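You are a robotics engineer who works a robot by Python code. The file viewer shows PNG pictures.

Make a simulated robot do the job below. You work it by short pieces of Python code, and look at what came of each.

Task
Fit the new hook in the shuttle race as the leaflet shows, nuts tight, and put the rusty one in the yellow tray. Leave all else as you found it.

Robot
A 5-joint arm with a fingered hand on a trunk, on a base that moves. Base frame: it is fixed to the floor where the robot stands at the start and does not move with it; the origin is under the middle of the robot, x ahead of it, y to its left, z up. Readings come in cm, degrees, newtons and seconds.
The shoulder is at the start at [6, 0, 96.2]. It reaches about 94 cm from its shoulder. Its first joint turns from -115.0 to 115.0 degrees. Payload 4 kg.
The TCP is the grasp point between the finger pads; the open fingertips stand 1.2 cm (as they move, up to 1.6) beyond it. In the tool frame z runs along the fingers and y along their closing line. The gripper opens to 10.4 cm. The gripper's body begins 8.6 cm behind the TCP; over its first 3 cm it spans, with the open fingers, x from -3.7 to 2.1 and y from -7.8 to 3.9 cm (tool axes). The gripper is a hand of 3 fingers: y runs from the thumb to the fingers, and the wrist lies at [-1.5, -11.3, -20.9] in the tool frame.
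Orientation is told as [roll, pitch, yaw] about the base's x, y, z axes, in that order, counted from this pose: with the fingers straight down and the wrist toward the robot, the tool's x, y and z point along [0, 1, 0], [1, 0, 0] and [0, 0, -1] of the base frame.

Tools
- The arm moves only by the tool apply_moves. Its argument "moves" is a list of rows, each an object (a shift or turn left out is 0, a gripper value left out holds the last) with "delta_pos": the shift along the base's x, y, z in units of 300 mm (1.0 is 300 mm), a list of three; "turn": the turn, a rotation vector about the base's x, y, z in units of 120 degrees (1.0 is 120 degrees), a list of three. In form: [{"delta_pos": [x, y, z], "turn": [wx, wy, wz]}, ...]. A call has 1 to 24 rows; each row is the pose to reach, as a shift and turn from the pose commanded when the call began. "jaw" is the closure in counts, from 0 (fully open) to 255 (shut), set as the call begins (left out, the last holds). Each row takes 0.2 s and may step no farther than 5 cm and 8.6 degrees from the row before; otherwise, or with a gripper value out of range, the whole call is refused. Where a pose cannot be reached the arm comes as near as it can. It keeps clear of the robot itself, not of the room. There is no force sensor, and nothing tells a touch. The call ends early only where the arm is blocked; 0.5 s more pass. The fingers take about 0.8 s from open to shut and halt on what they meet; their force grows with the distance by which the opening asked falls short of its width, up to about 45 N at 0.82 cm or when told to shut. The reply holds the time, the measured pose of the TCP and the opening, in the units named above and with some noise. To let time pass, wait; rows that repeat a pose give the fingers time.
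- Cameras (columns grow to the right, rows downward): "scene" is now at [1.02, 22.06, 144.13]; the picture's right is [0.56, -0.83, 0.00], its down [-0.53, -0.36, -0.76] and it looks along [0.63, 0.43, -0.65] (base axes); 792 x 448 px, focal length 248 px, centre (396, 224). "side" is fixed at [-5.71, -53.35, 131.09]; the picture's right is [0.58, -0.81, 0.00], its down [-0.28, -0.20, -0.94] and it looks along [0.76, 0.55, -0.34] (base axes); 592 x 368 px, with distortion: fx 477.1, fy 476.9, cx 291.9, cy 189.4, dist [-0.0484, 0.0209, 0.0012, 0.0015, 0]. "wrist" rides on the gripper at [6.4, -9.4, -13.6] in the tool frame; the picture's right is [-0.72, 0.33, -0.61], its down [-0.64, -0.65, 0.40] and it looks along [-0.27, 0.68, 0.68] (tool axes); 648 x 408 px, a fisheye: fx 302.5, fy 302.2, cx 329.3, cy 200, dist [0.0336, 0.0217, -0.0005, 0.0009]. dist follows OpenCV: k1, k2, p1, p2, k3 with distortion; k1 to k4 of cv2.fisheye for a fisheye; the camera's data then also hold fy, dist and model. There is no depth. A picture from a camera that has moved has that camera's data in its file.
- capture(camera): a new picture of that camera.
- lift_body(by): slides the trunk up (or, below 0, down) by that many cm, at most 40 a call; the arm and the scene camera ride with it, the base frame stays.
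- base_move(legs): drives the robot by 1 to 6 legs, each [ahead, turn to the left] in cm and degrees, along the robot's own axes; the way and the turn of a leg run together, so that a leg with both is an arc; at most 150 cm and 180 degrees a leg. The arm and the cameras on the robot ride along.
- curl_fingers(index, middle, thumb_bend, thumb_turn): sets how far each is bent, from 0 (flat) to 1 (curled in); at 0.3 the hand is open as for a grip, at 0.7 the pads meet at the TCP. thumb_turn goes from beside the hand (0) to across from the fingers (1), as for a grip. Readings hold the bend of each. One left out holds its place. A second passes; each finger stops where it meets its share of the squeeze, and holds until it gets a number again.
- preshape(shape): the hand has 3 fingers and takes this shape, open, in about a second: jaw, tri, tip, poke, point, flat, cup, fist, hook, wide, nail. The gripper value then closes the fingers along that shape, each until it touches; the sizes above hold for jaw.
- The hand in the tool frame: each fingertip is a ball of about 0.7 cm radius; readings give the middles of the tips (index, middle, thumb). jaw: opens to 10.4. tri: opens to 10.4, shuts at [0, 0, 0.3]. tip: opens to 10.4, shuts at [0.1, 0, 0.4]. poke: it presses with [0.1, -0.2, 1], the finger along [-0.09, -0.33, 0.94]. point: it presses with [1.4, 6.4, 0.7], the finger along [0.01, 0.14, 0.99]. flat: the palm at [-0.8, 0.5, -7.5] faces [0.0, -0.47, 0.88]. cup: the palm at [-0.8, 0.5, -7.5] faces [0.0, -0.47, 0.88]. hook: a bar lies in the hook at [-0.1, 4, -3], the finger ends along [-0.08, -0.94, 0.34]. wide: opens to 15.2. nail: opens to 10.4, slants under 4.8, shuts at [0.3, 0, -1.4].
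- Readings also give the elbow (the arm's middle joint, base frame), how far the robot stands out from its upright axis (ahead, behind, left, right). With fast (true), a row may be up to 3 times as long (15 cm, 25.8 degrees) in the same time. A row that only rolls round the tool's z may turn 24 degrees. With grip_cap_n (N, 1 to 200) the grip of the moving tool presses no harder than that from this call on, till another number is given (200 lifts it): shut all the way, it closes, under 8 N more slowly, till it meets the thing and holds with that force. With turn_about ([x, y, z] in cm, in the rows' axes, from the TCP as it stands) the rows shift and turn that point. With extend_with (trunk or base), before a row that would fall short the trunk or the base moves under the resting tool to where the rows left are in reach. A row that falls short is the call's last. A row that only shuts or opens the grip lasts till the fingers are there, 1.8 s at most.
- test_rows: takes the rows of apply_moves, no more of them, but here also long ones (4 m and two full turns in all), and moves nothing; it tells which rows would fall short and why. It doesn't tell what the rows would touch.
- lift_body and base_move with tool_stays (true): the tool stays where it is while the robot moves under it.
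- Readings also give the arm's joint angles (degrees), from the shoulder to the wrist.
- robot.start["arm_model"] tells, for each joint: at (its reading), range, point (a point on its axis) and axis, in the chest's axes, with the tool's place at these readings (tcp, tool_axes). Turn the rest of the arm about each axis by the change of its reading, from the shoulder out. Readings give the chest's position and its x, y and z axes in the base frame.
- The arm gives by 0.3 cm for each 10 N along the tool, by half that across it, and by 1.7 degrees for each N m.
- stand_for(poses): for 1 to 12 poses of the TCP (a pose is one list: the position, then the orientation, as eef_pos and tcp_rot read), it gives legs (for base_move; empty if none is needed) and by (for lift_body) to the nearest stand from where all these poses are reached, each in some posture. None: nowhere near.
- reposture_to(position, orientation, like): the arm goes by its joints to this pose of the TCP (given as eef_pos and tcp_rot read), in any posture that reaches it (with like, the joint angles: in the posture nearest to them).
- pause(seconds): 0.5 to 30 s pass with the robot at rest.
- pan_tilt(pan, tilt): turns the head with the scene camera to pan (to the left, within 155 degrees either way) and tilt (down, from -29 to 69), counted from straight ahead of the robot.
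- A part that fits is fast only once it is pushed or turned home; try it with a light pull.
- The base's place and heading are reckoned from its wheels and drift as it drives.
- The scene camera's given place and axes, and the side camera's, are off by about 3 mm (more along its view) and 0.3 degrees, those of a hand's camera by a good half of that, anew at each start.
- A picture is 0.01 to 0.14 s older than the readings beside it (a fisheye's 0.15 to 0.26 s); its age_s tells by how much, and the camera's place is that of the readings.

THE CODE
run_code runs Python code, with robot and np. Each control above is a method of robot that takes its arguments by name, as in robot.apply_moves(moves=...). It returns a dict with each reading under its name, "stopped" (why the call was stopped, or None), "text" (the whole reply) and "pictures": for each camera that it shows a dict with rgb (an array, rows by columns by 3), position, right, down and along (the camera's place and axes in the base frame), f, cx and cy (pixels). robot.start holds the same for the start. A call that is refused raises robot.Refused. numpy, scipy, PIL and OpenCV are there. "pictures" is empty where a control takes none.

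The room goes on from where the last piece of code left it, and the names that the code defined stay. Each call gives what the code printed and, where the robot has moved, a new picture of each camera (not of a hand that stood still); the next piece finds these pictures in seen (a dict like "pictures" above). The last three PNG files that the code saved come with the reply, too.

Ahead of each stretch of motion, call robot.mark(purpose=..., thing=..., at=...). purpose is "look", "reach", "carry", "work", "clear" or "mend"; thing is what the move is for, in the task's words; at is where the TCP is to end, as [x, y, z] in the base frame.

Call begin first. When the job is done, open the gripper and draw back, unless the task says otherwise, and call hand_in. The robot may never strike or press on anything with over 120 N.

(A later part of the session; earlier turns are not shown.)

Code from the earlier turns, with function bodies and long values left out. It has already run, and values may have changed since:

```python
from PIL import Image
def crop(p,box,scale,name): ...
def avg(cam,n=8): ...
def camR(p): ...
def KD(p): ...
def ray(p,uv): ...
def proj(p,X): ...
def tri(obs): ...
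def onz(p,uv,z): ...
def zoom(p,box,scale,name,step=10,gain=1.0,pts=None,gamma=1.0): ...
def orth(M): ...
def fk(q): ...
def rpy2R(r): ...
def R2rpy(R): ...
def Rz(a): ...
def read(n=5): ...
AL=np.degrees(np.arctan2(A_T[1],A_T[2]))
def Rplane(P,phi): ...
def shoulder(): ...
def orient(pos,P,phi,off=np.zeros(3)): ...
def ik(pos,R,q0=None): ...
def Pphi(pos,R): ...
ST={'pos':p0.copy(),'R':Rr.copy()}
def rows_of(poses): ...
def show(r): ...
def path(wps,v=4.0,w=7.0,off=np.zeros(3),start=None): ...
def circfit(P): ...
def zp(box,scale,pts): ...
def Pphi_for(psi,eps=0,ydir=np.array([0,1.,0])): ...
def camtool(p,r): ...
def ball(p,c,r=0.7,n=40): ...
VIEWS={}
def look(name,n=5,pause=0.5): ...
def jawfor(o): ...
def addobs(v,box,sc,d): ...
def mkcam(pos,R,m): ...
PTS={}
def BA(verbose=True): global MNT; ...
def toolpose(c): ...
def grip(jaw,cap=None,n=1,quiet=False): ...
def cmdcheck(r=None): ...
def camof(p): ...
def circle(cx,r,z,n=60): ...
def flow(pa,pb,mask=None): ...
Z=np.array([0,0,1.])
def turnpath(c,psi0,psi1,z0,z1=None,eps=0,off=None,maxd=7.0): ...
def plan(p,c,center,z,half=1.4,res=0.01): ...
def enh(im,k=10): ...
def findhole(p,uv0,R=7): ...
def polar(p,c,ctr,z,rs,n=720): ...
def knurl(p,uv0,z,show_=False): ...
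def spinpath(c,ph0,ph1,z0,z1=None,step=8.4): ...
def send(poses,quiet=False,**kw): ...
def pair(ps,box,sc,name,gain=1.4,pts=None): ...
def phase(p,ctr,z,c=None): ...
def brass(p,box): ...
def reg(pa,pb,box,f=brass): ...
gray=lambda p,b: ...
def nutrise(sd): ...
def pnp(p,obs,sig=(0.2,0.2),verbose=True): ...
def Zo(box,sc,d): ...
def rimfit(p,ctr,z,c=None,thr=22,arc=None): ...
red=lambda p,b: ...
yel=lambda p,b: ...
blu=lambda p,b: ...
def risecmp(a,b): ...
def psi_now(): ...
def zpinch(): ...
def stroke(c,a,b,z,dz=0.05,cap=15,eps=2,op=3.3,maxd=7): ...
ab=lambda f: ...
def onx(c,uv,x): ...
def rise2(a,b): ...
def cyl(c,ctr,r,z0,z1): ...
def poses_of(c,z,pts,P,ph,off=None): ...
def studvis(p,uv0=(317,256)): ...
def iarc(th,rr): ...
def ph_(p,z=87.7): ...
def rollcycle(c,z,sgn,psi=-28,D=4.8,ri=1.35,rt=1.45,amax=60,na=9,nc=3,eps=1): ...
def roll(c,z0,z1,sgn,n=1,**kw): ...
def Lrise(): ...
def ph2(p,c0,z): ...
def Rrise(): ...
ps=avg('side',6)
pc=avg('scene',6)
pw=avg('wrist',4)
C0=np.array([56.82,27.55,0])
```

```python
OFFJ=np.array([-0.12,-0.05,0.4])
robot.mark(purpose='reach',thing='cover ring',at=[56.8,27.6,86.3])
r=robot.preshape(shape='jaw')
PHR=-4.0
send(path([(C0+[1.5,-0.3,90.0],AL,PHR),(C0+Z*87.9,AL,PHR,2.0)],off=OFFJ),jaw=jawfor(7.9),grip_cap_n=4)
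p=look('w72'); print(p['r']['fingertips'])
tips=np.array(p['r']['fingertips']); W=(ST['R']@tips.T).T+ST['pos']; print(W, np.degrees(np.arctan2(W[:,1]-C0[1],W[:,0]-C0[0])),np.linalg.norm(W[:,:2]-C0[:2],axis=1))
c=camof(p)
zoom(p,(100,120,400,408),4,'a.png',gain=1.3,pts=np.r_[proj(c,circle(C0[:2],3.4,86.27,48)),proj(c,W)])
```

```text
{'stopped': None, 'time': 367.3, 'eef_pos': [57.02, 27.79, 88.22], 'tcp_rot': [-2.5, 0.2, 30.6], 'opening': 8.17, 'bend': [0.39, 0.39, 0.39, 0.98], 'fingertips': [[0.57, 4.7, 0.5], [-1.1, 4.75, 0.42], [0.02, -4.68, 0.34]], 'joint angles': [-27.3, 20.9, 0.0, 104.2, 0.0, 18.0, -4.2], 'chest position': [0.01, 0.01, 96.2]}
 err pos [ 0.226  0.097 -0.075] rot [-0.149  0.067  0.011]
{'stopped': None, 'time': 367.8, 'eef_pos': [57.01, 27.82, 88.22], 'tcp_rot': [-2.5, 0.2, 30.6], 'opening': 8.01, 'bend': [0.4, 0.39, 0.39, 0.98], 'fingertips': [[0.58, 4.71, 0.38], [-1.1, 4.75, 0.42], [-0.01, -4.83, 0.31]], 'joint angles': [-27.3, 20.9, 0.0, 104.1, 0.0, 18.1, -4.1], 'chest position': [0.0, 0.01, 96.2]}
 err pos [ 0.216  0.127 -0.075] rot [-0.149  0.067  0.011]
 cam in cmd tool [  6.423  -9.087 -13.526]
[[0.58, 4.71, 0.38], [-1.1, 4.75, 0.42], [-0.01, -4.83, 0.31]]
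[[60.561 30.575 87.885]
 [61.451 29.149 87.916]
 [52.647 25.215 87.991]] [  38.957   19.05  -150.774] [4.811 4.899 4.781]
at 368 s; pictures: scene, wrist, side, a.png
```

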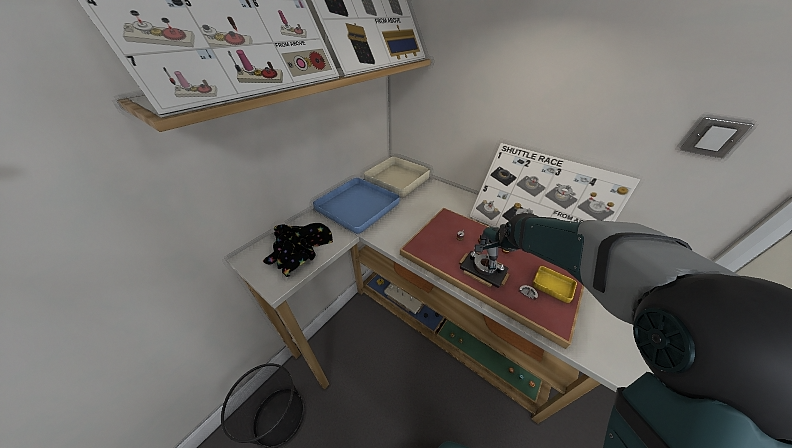

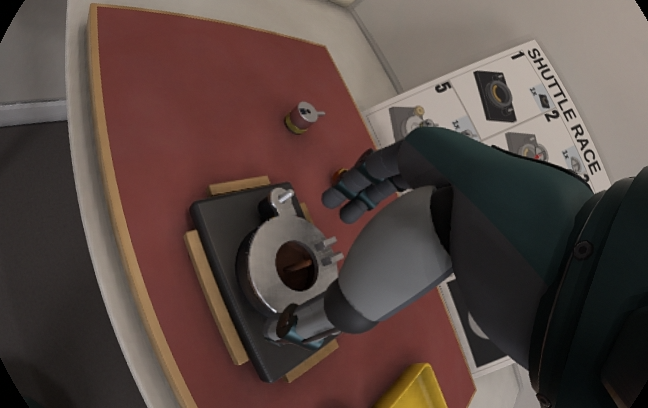

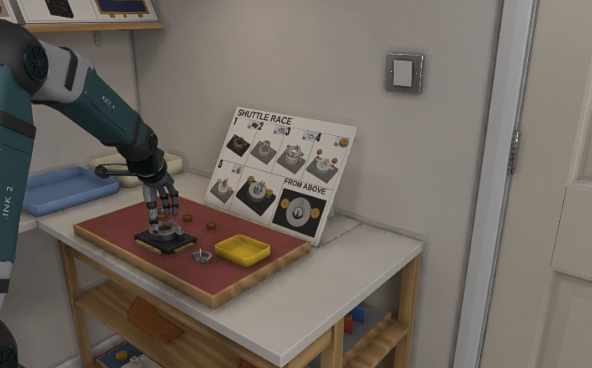

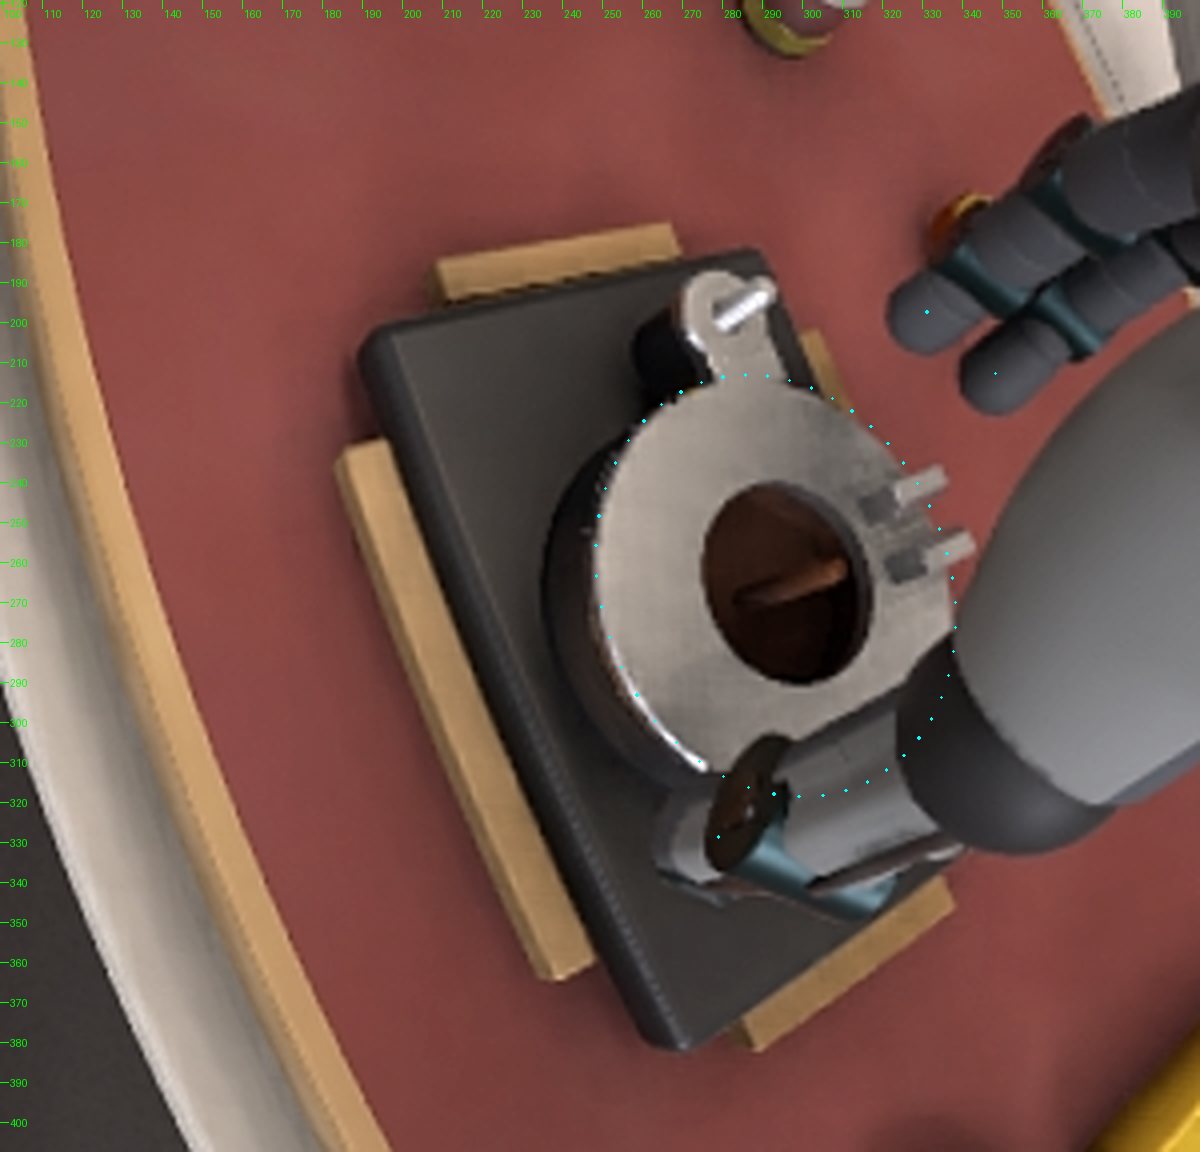

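```python
C1=C0+[-0.04,0,0]
send(path([(C1+Z*85.97,AL,PHR,1.0)],off=OFFJ),quiet=True)
r=grip(255,4,quiet=True)
p=look('w73')
tips=np.array(p['r']['fingertips']); W=(ST['R']@tips.T).T+ST['pos']; print(W, np.degrees(np.arctan2(W[:,1]-C0[1],W[:,0]-C0[0])),np.linalg.norm(W[:,:2]-C1[:2],axis=1))
c=camof(p)
zoom(p,(200,150,400,380),5,'a.png',gain=1.4,pts=np.r_[proj(c,circle(C0[:2],3.4,86.27,48)),proj(c,W)])
s=avg('side',6); zoom(s,(125,190,225,265),12,'b.png',gain=1.4)
```

```text
{'stopped': None, 'time': 370.5, 'eef_pos': [57.03, 27.75, 86.47], 'tcp_rot': [-2.4, 0.2, 30.6], 'opening': 6.15, 'bend': [0.48, 0.48, 0.45, 0.99], 'fingertips': [[0.69, 3.62, 0.43], [-1.03, 3.58, 0.41], [-0.05, -4.13, 0.24]], 'joint angles': [-27.3, 22.6, 0.0, 105.0, 0.0, 15.5, -4.1], 'chest position': [0.01, 0.02, 96.2]}
 err pos [0.276 0.057 0.105] rot [-0.063  0.118 -0.007]
 cam in cmd tool [  6.412  -9.099 -13.776]
[[59.527 30.114 85.902]
 [60.367 28.615 85.994]
 [53.23  25.539 86.132]] [  43.443   16.716 -150.744] [3.758 3.742 4.081]
at 370 s; pictures: scene, wrist, side, a.png, b.png
```

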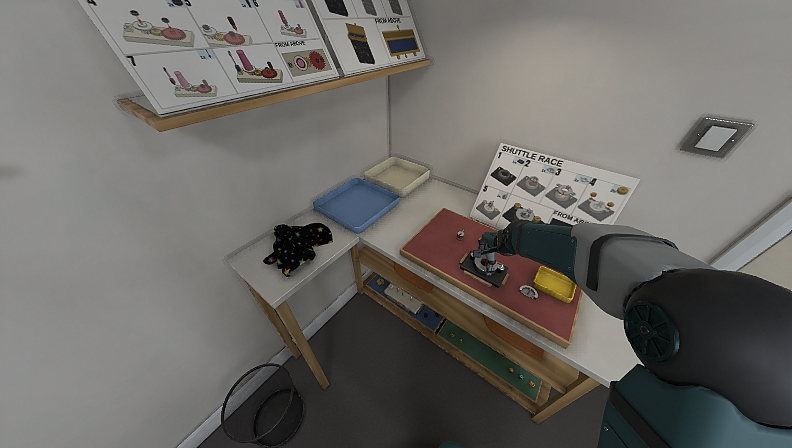

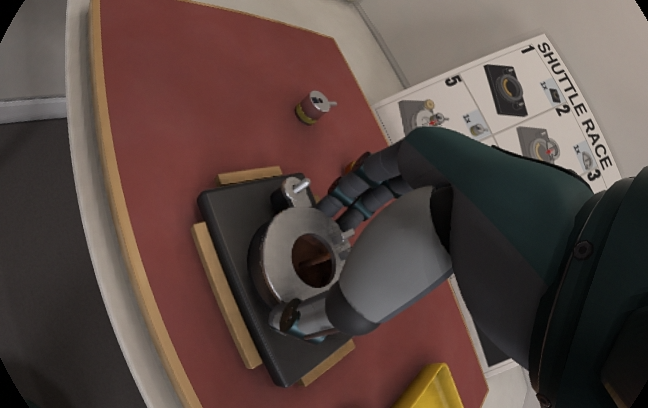

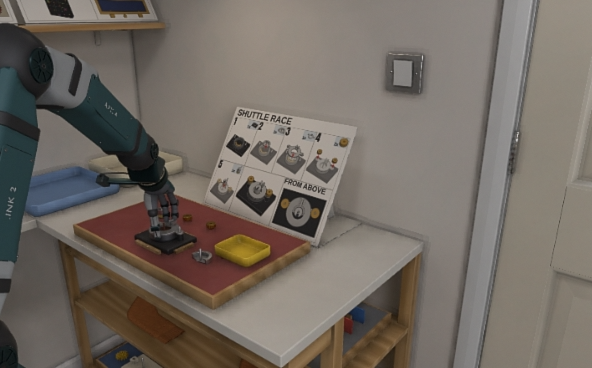

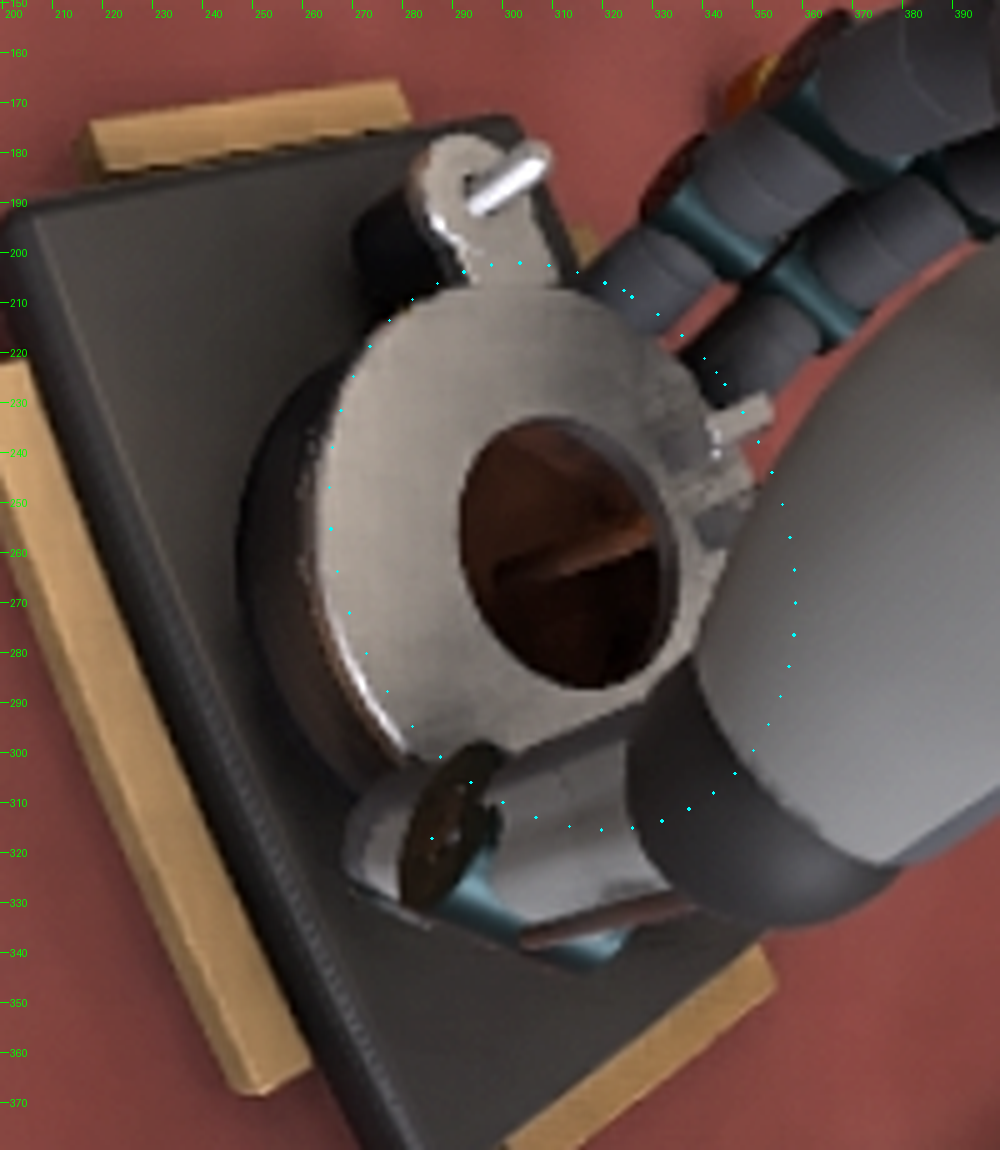

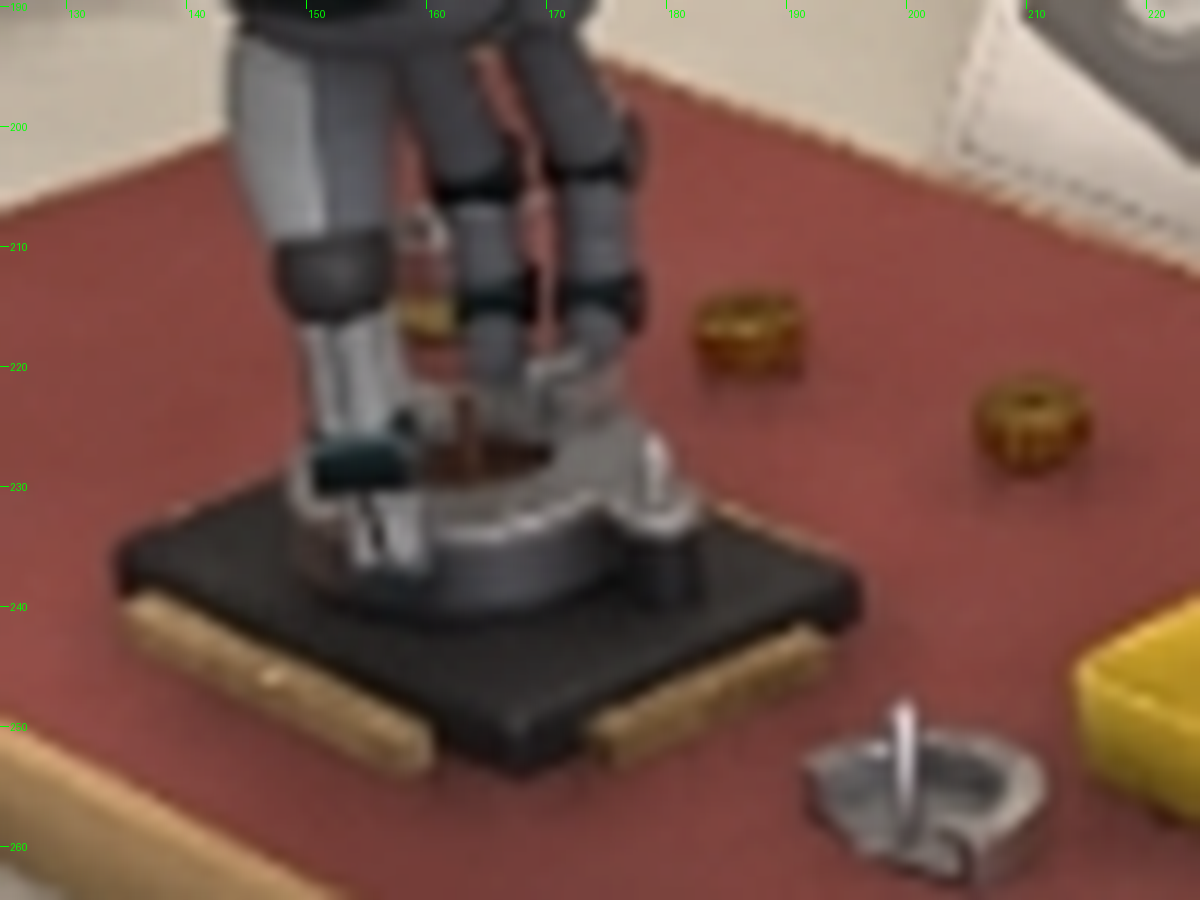

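```python
robot.mark(purpose='carry',thing='cover ring',at=[67.6,28.1,84.7])
send(path([(C1+Z*86.85,AL,PHR,0.25)],off=OFFJ),quiet=True)
p=look('w74')
tips=np.array(p['r']['fingertips']); W=(ST['R']@tips.T).T+ST['pos']; print(W, np.degrees(np.arctan2(W[:,1]-C0[1],W[:,0]-C0[0])),np.linalg.norm(W[:,:2]-C1[:2],axis=1))
c=camof(p)
pair([VIEWS['w73'],p],(220,160,380,360),4,'a.png',1.4)
s=avg('side',6); zoom(s,(125,190,225,265),12,'b.png',gain=1.4)
```

```text
{'stopped': None, 'time': 371.9, 'eef_pos': [56.99, 27.72, 87.19], 'tcp_rot': [-2.4, 0.2, 30.6], 'opening': 6.13, 'bend': [0.48, 0.48, 0.45, 0.99], 'fingertips': [[0.69, 3.62, 0.43], [-1.03, 3.58, 0.41], [-0.05, -4.13, 0.24]], 'joint angles': [-27.3, 21.9, 0.0, 104.7, 0.0, 16.6, -4.0], 'chest position': [0.01, 0.02, 96.2]}
 err pos [ 0.236  0.027 -0.055] rot [-0.063  0.118 -0.007]
 cam in cmd tool [  6.396  -9.056 -13.545]
[[59.527 30.114 86.782]
 [60.367 28.615 86.874]
 [53.23  25.539 87.012]] [  43.443   16.716 -150.744] [3.758 3.742 4.081]
at 372 s; pictures: scene, wrist, side, _t.png, a.png, b.png
```

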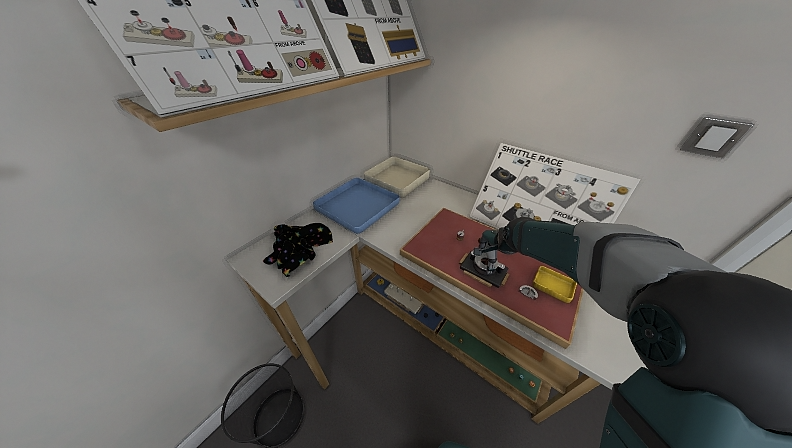

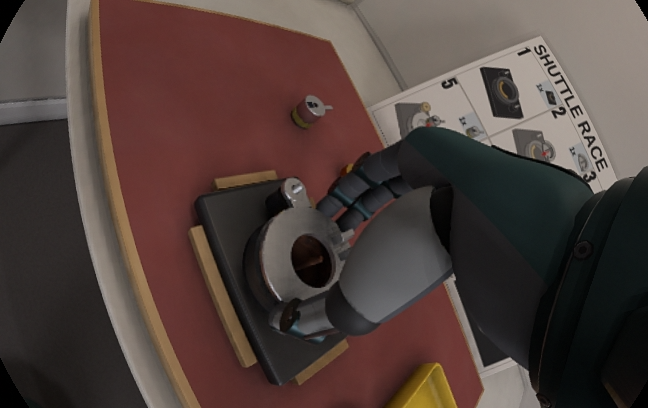

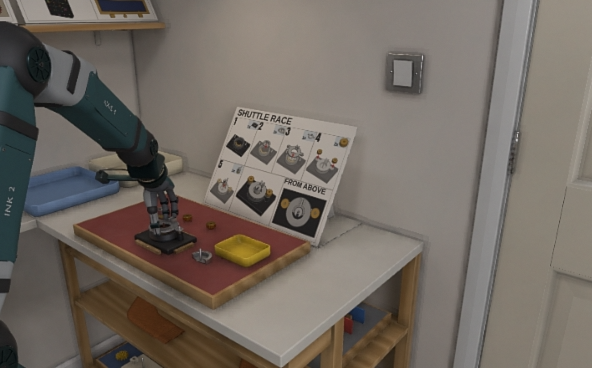

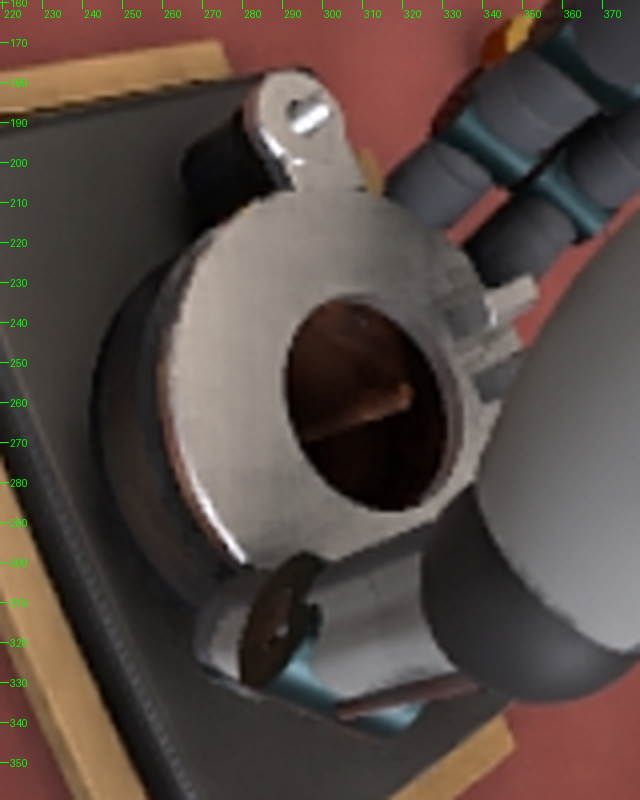

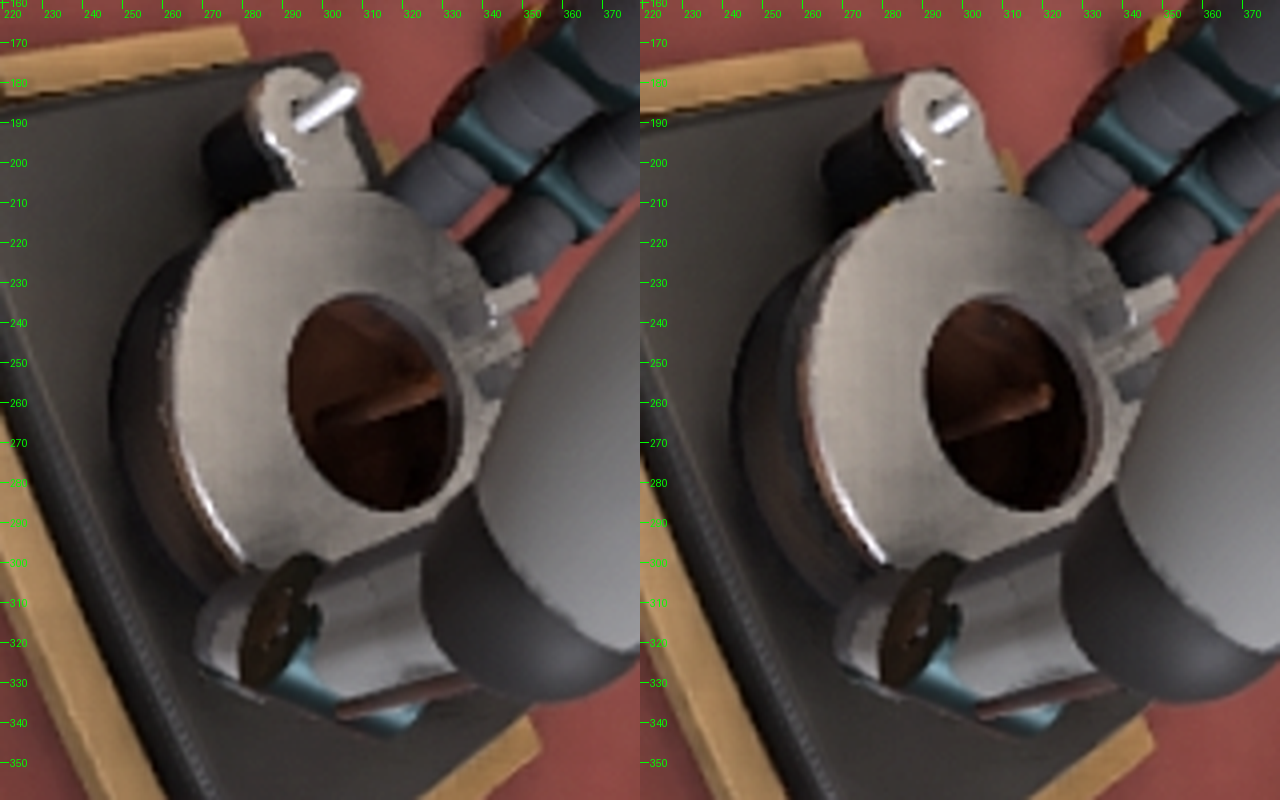

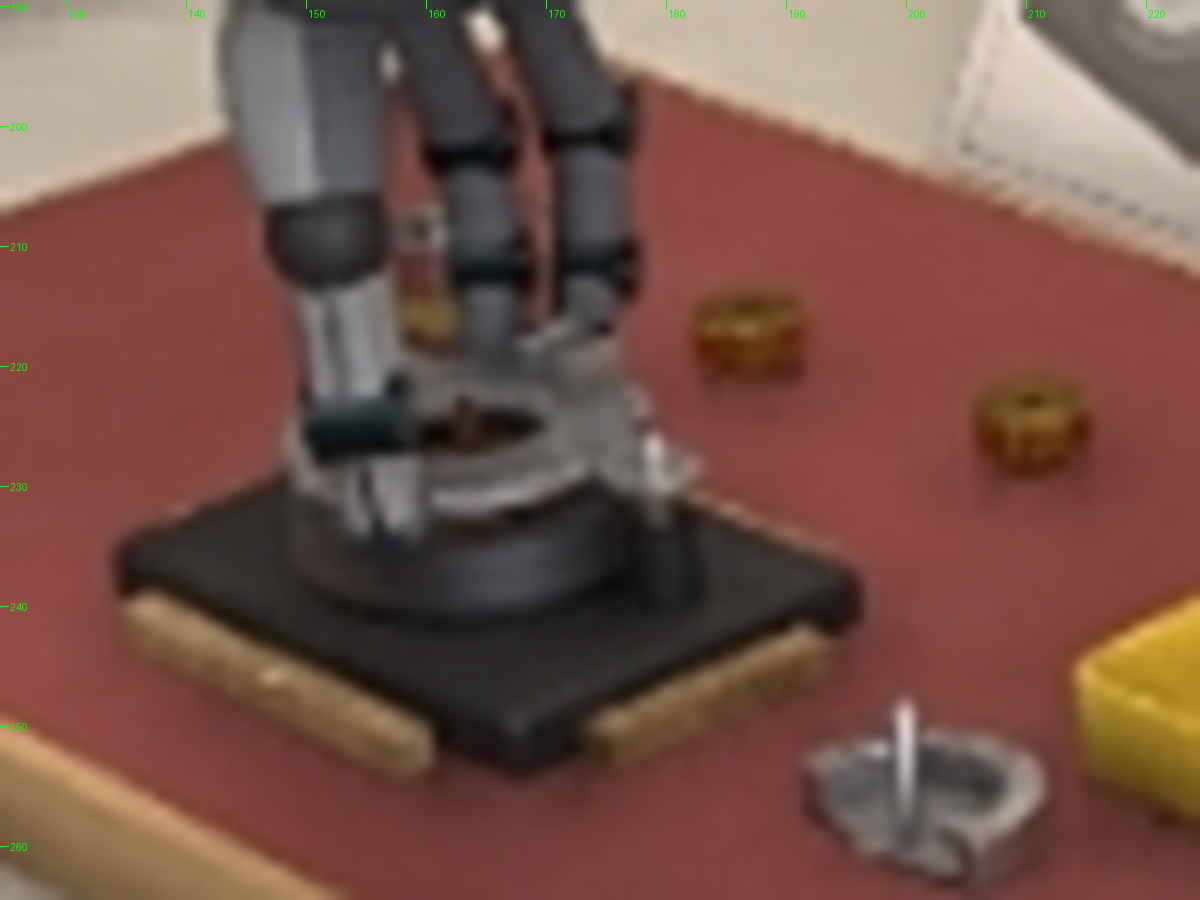

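```python
p=VIEWS['w71']; c=camof(p)
for g in [(68.0,32.2),(68.0,24.05)]:
    uv=findhole(p,np.ravel(proj(c,np.r_[g,84.18])),4); print(uv,onz(c,uv,84.18))
p=VIEWS['w54']; c=camof(p)
uv=findhole(p,np.ravel(proj(c,np.r_[68.0,32.2,84.18])),4); print(uv,onz(c,uv,84.18))
# ring points in tool frame
ringpts={'ctr':C0+Z*86.99+[-0.08,0,0],'eL':np.array([57.95,31.85,86.99]),'eR':np.array([57.43,23.05,86.99])}
RT={k:ST['R'].T@(v-ST['pos']) for k,v in ringpts.items()}
tgt=np.array([67.6,28.15,84.4])
R,az=orient(tgt,AL,PHR,OFFJ); pos=tgt-R@OFFJ
print(az,orient(C1+Z*86,AL,PHR,OFFJ)[1],{k:pos+R@v for k,v in RT.items()})
tips=np.array([[0.58, 4.71, 0.38], [-1.1, 4.75, 0.42], [-0.01, -4.83, 0.31]]); print((R@tips.T).T+pos)
zoom(VIEWS['w51'],(220,160,380,360),5,'a.png',gain=1.5)
zoom(VIEWS['w72'],(420,20,600,220),5,'b.png',gain=1.5)
```

```text
[208.235 203.227] [67.884 32.168 84.18 ]
[283.394 279.214] [68.007 23.957 84.18 ]
[224.922 170.339] [67.86  32.136 84.18 ]
23.65782995235997 27.41342134923083 {'ctr': array([67.56 , 28.153, 84.54 ]), 'eL': array([69.049, 32.364, 84.54 ]), 'eR': array([67.954, 23.617, 84.54 ])}
[[71.53  30.925 84.385]
 [72.325 29.444 84.416]
 [63.284 26.092 84.491]]
at 372 s; pictures: a.png, b.png
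```

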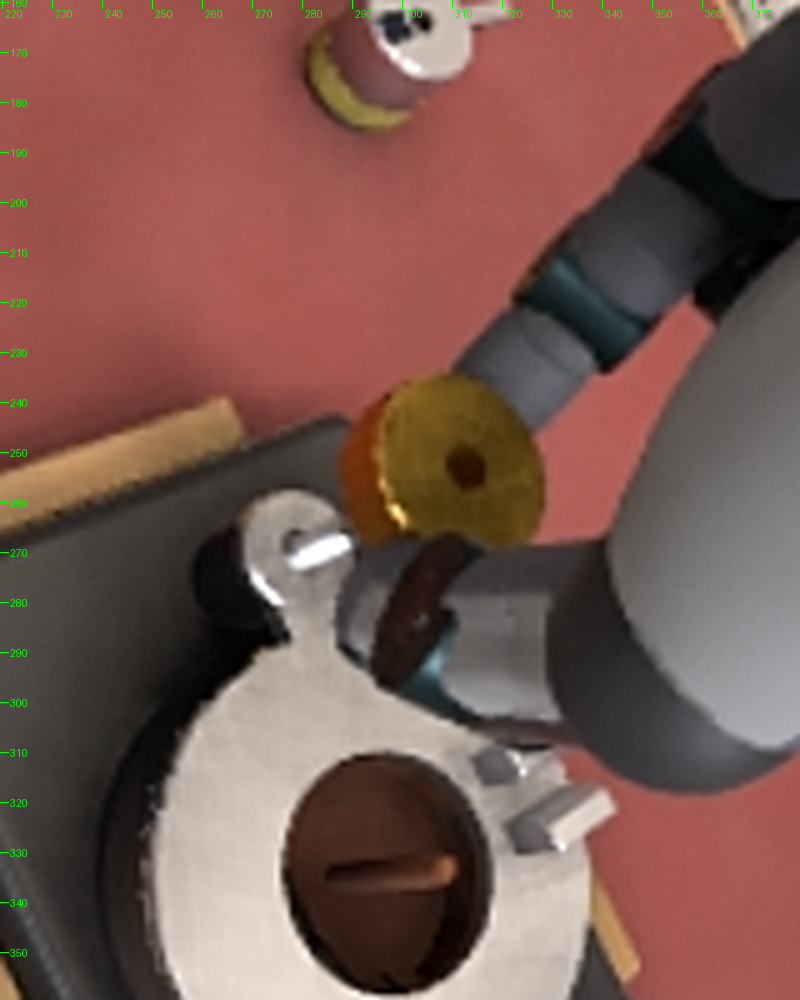

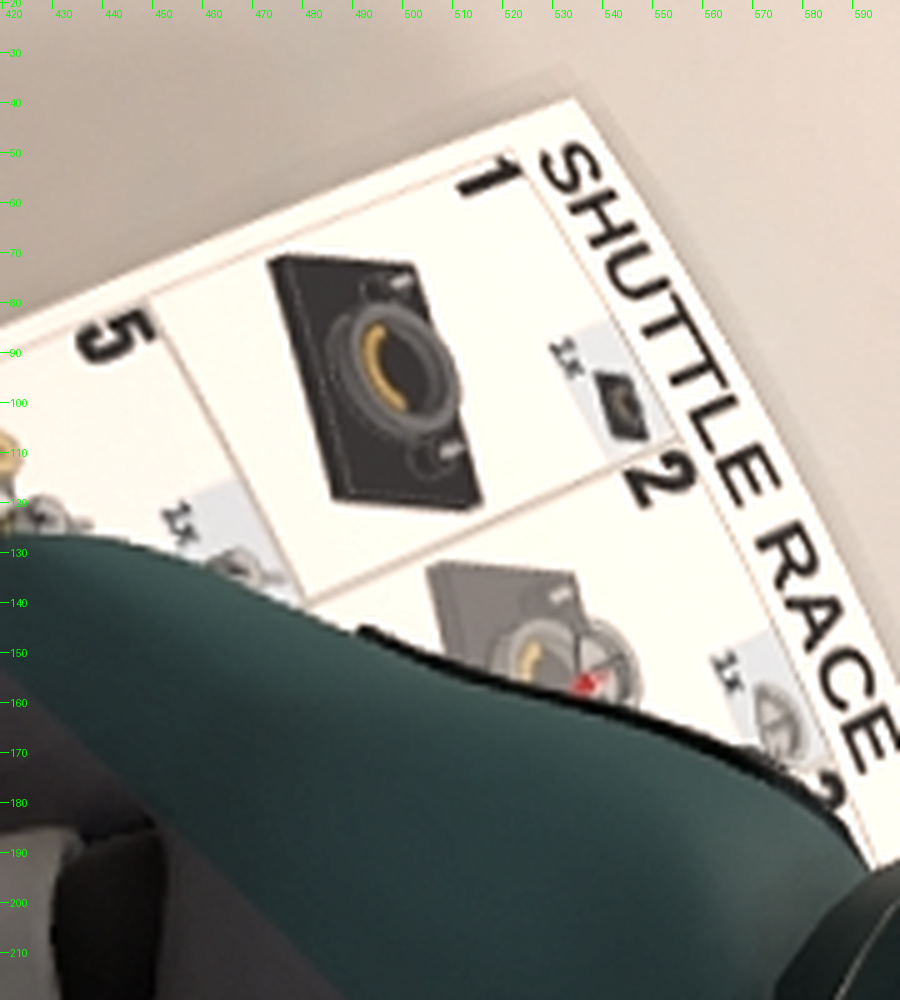

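```python
RP=np.array([67.58,28.05,0])
send(path([(C1+Z*88.0,AL,PHR,0.6),(C1+[0.3,0,89.2],AL,PHR,1.3),(C1+[3,0.1,89.5],AL,PHR,1.6),(RP+[-2.0,-0.1,89.2],AL,PHR,2.2),(RP+[-0.3,0,87.5],AL,PHR,2.0),(RP+Z*86.0,AL,PHR,1.6),(RP+Z*84.9,AL,PHR,0.7)],off=OFFJ),quiet=True,grip_cap_n=6)
p=look('w75'); c=camof(p)
zoom(p,(220,150,400,370),5,'a.png',gain=1.4,pts=np.r_[proj(c,circle([67.87,32.15],1.17,84.18,24)),proj(c,circle([68.0,23.96],1.17,84.18,24))])
s=avg('side',6); zoom(s,(150,180,250,255),12,'b.png',gain=1.4)
zoom(p,(100,200,330,408),5,'c.png',gain=1.6)
```

```text
{'stopped': None, 'time': 375.4, 'eef_pos': [67.69, 28.22, 85.26], 'tcp_rot': [-2.5, -0.1, 26.8], 'opening': 6.05, 'bend': [0.48, 0.48, 0.46, 0.99], 'fingertips': [[0.69, 3.62, 0.43], [-1.1, 3.49, 0.44], [-0.05, -4.13, 0.24]], 'joint angles': [-23.6, 38.2, 0.0, 81.7, 0.0, 23.0, -4.0], 'chest position': [0.01, 0.02, 96.2]}
 err pos [ 0.127  0.025 -0.035] rot [-0.009 -0.191  0.019]
 cam in cmd tool [  6.461  -9.238 -13.278]
at 375 s; pictures: scene, wrist, side, a.png, b.png, c.png
```

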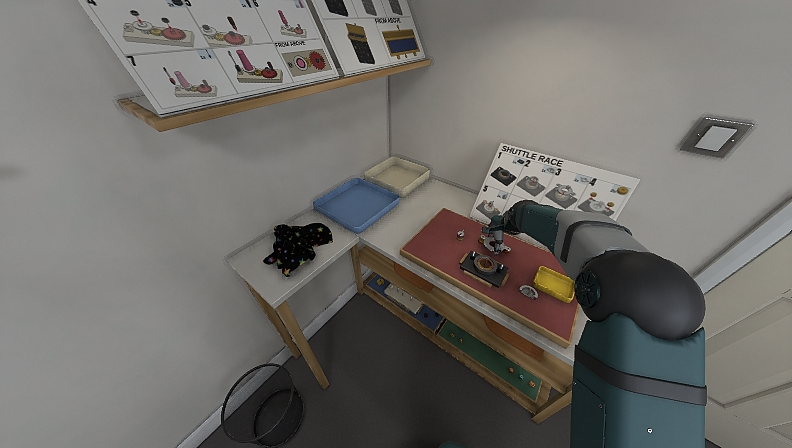

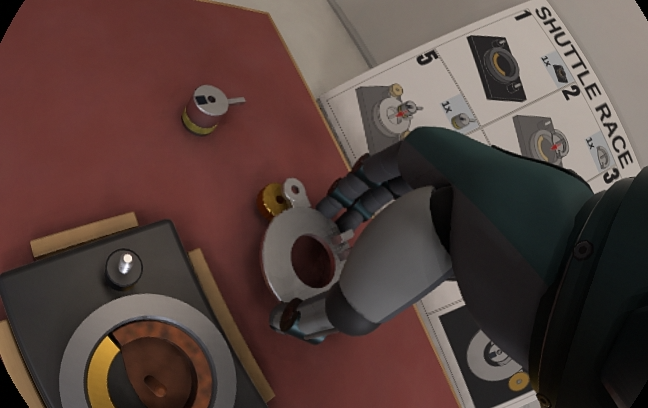

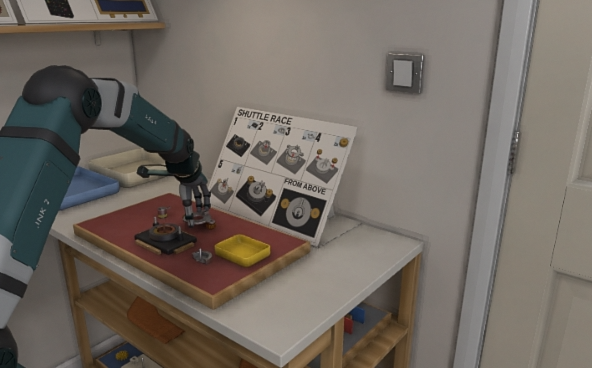

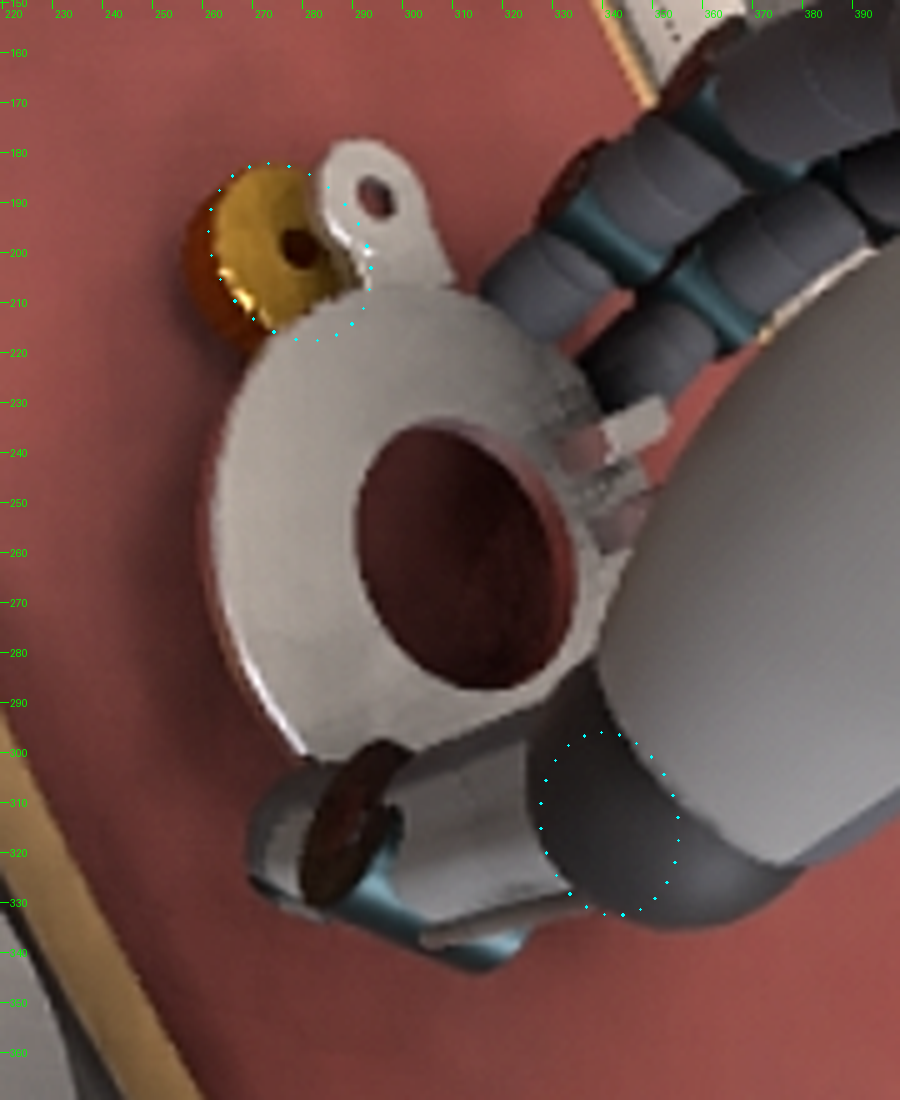

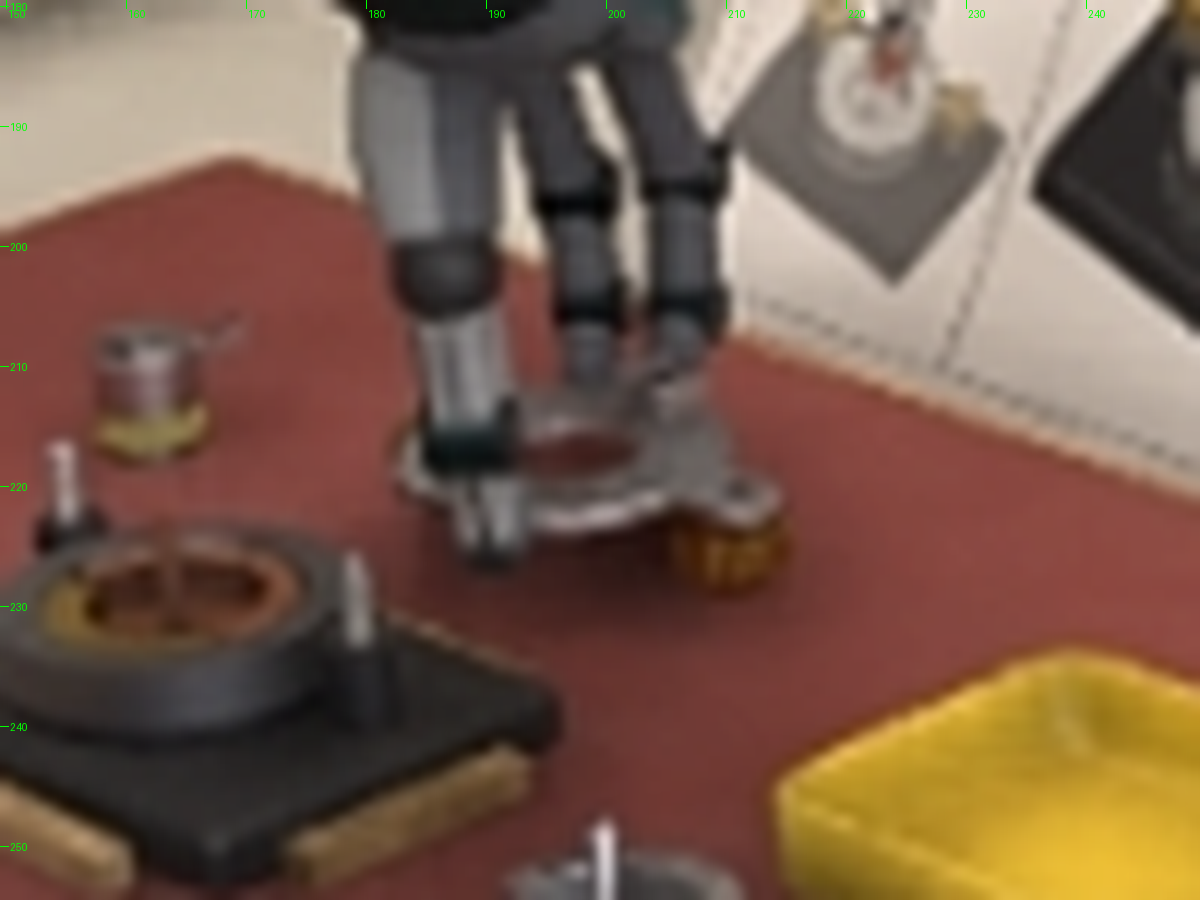

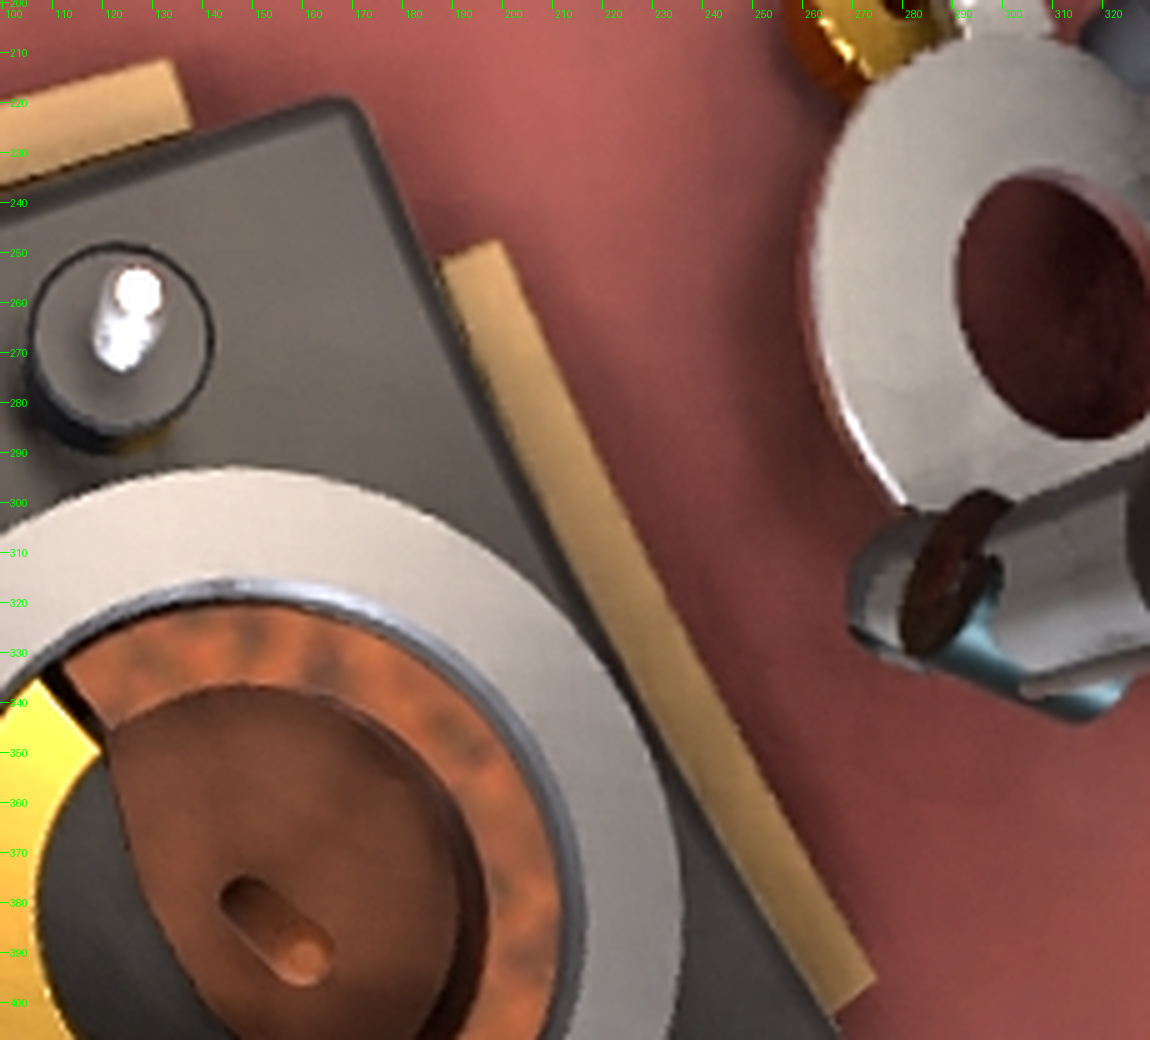

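```python
RP=np.array([67.53,28.05,0])
r=send(path([(RP+Z*84.5,AL,PHR,0.25),(RP+Z*84.27,AL,PHR,0.12)],off=OFFJ),quiet=True)
p=look('w76',n=4,pause=0.5)
pair([VIEWS['w75'],p],(240,160,380,340),4.5,'a.png',1.4)
s=avg('side',6); zoom(s,(170,195,230,240),16,'b.png',gain=1.4)
```

```text
{'stopped': None, 'time': 376.8, 'eef_pos': [67.58, 28.36, 84.72], 'tcp_rot': [-2.5, -0.2, 26.9], 'opening': 6.05, 'bend': [0.48, 0.48, 0.46, 0.99], 'fingertips': [[0.69, 3.62, 0.43], [-1.1, 3.49, 0.44], [-0.05, -4.13, 0.24]], 'joint angles': [-23.6, 38.4, 0.0, 82.1, 0.0, 22.3, -4.1], 'chest position': [0.0, 0.02, 96.2]}
 err pos [0.067 0.165 0.055] rot [ 0.037 -0.281  0.102]
 cam in cmd tool [  6.455  -9.299 -13.718]
at 377 s; pictures: scene, wrist, side, _t.png, a.png, b.png
```

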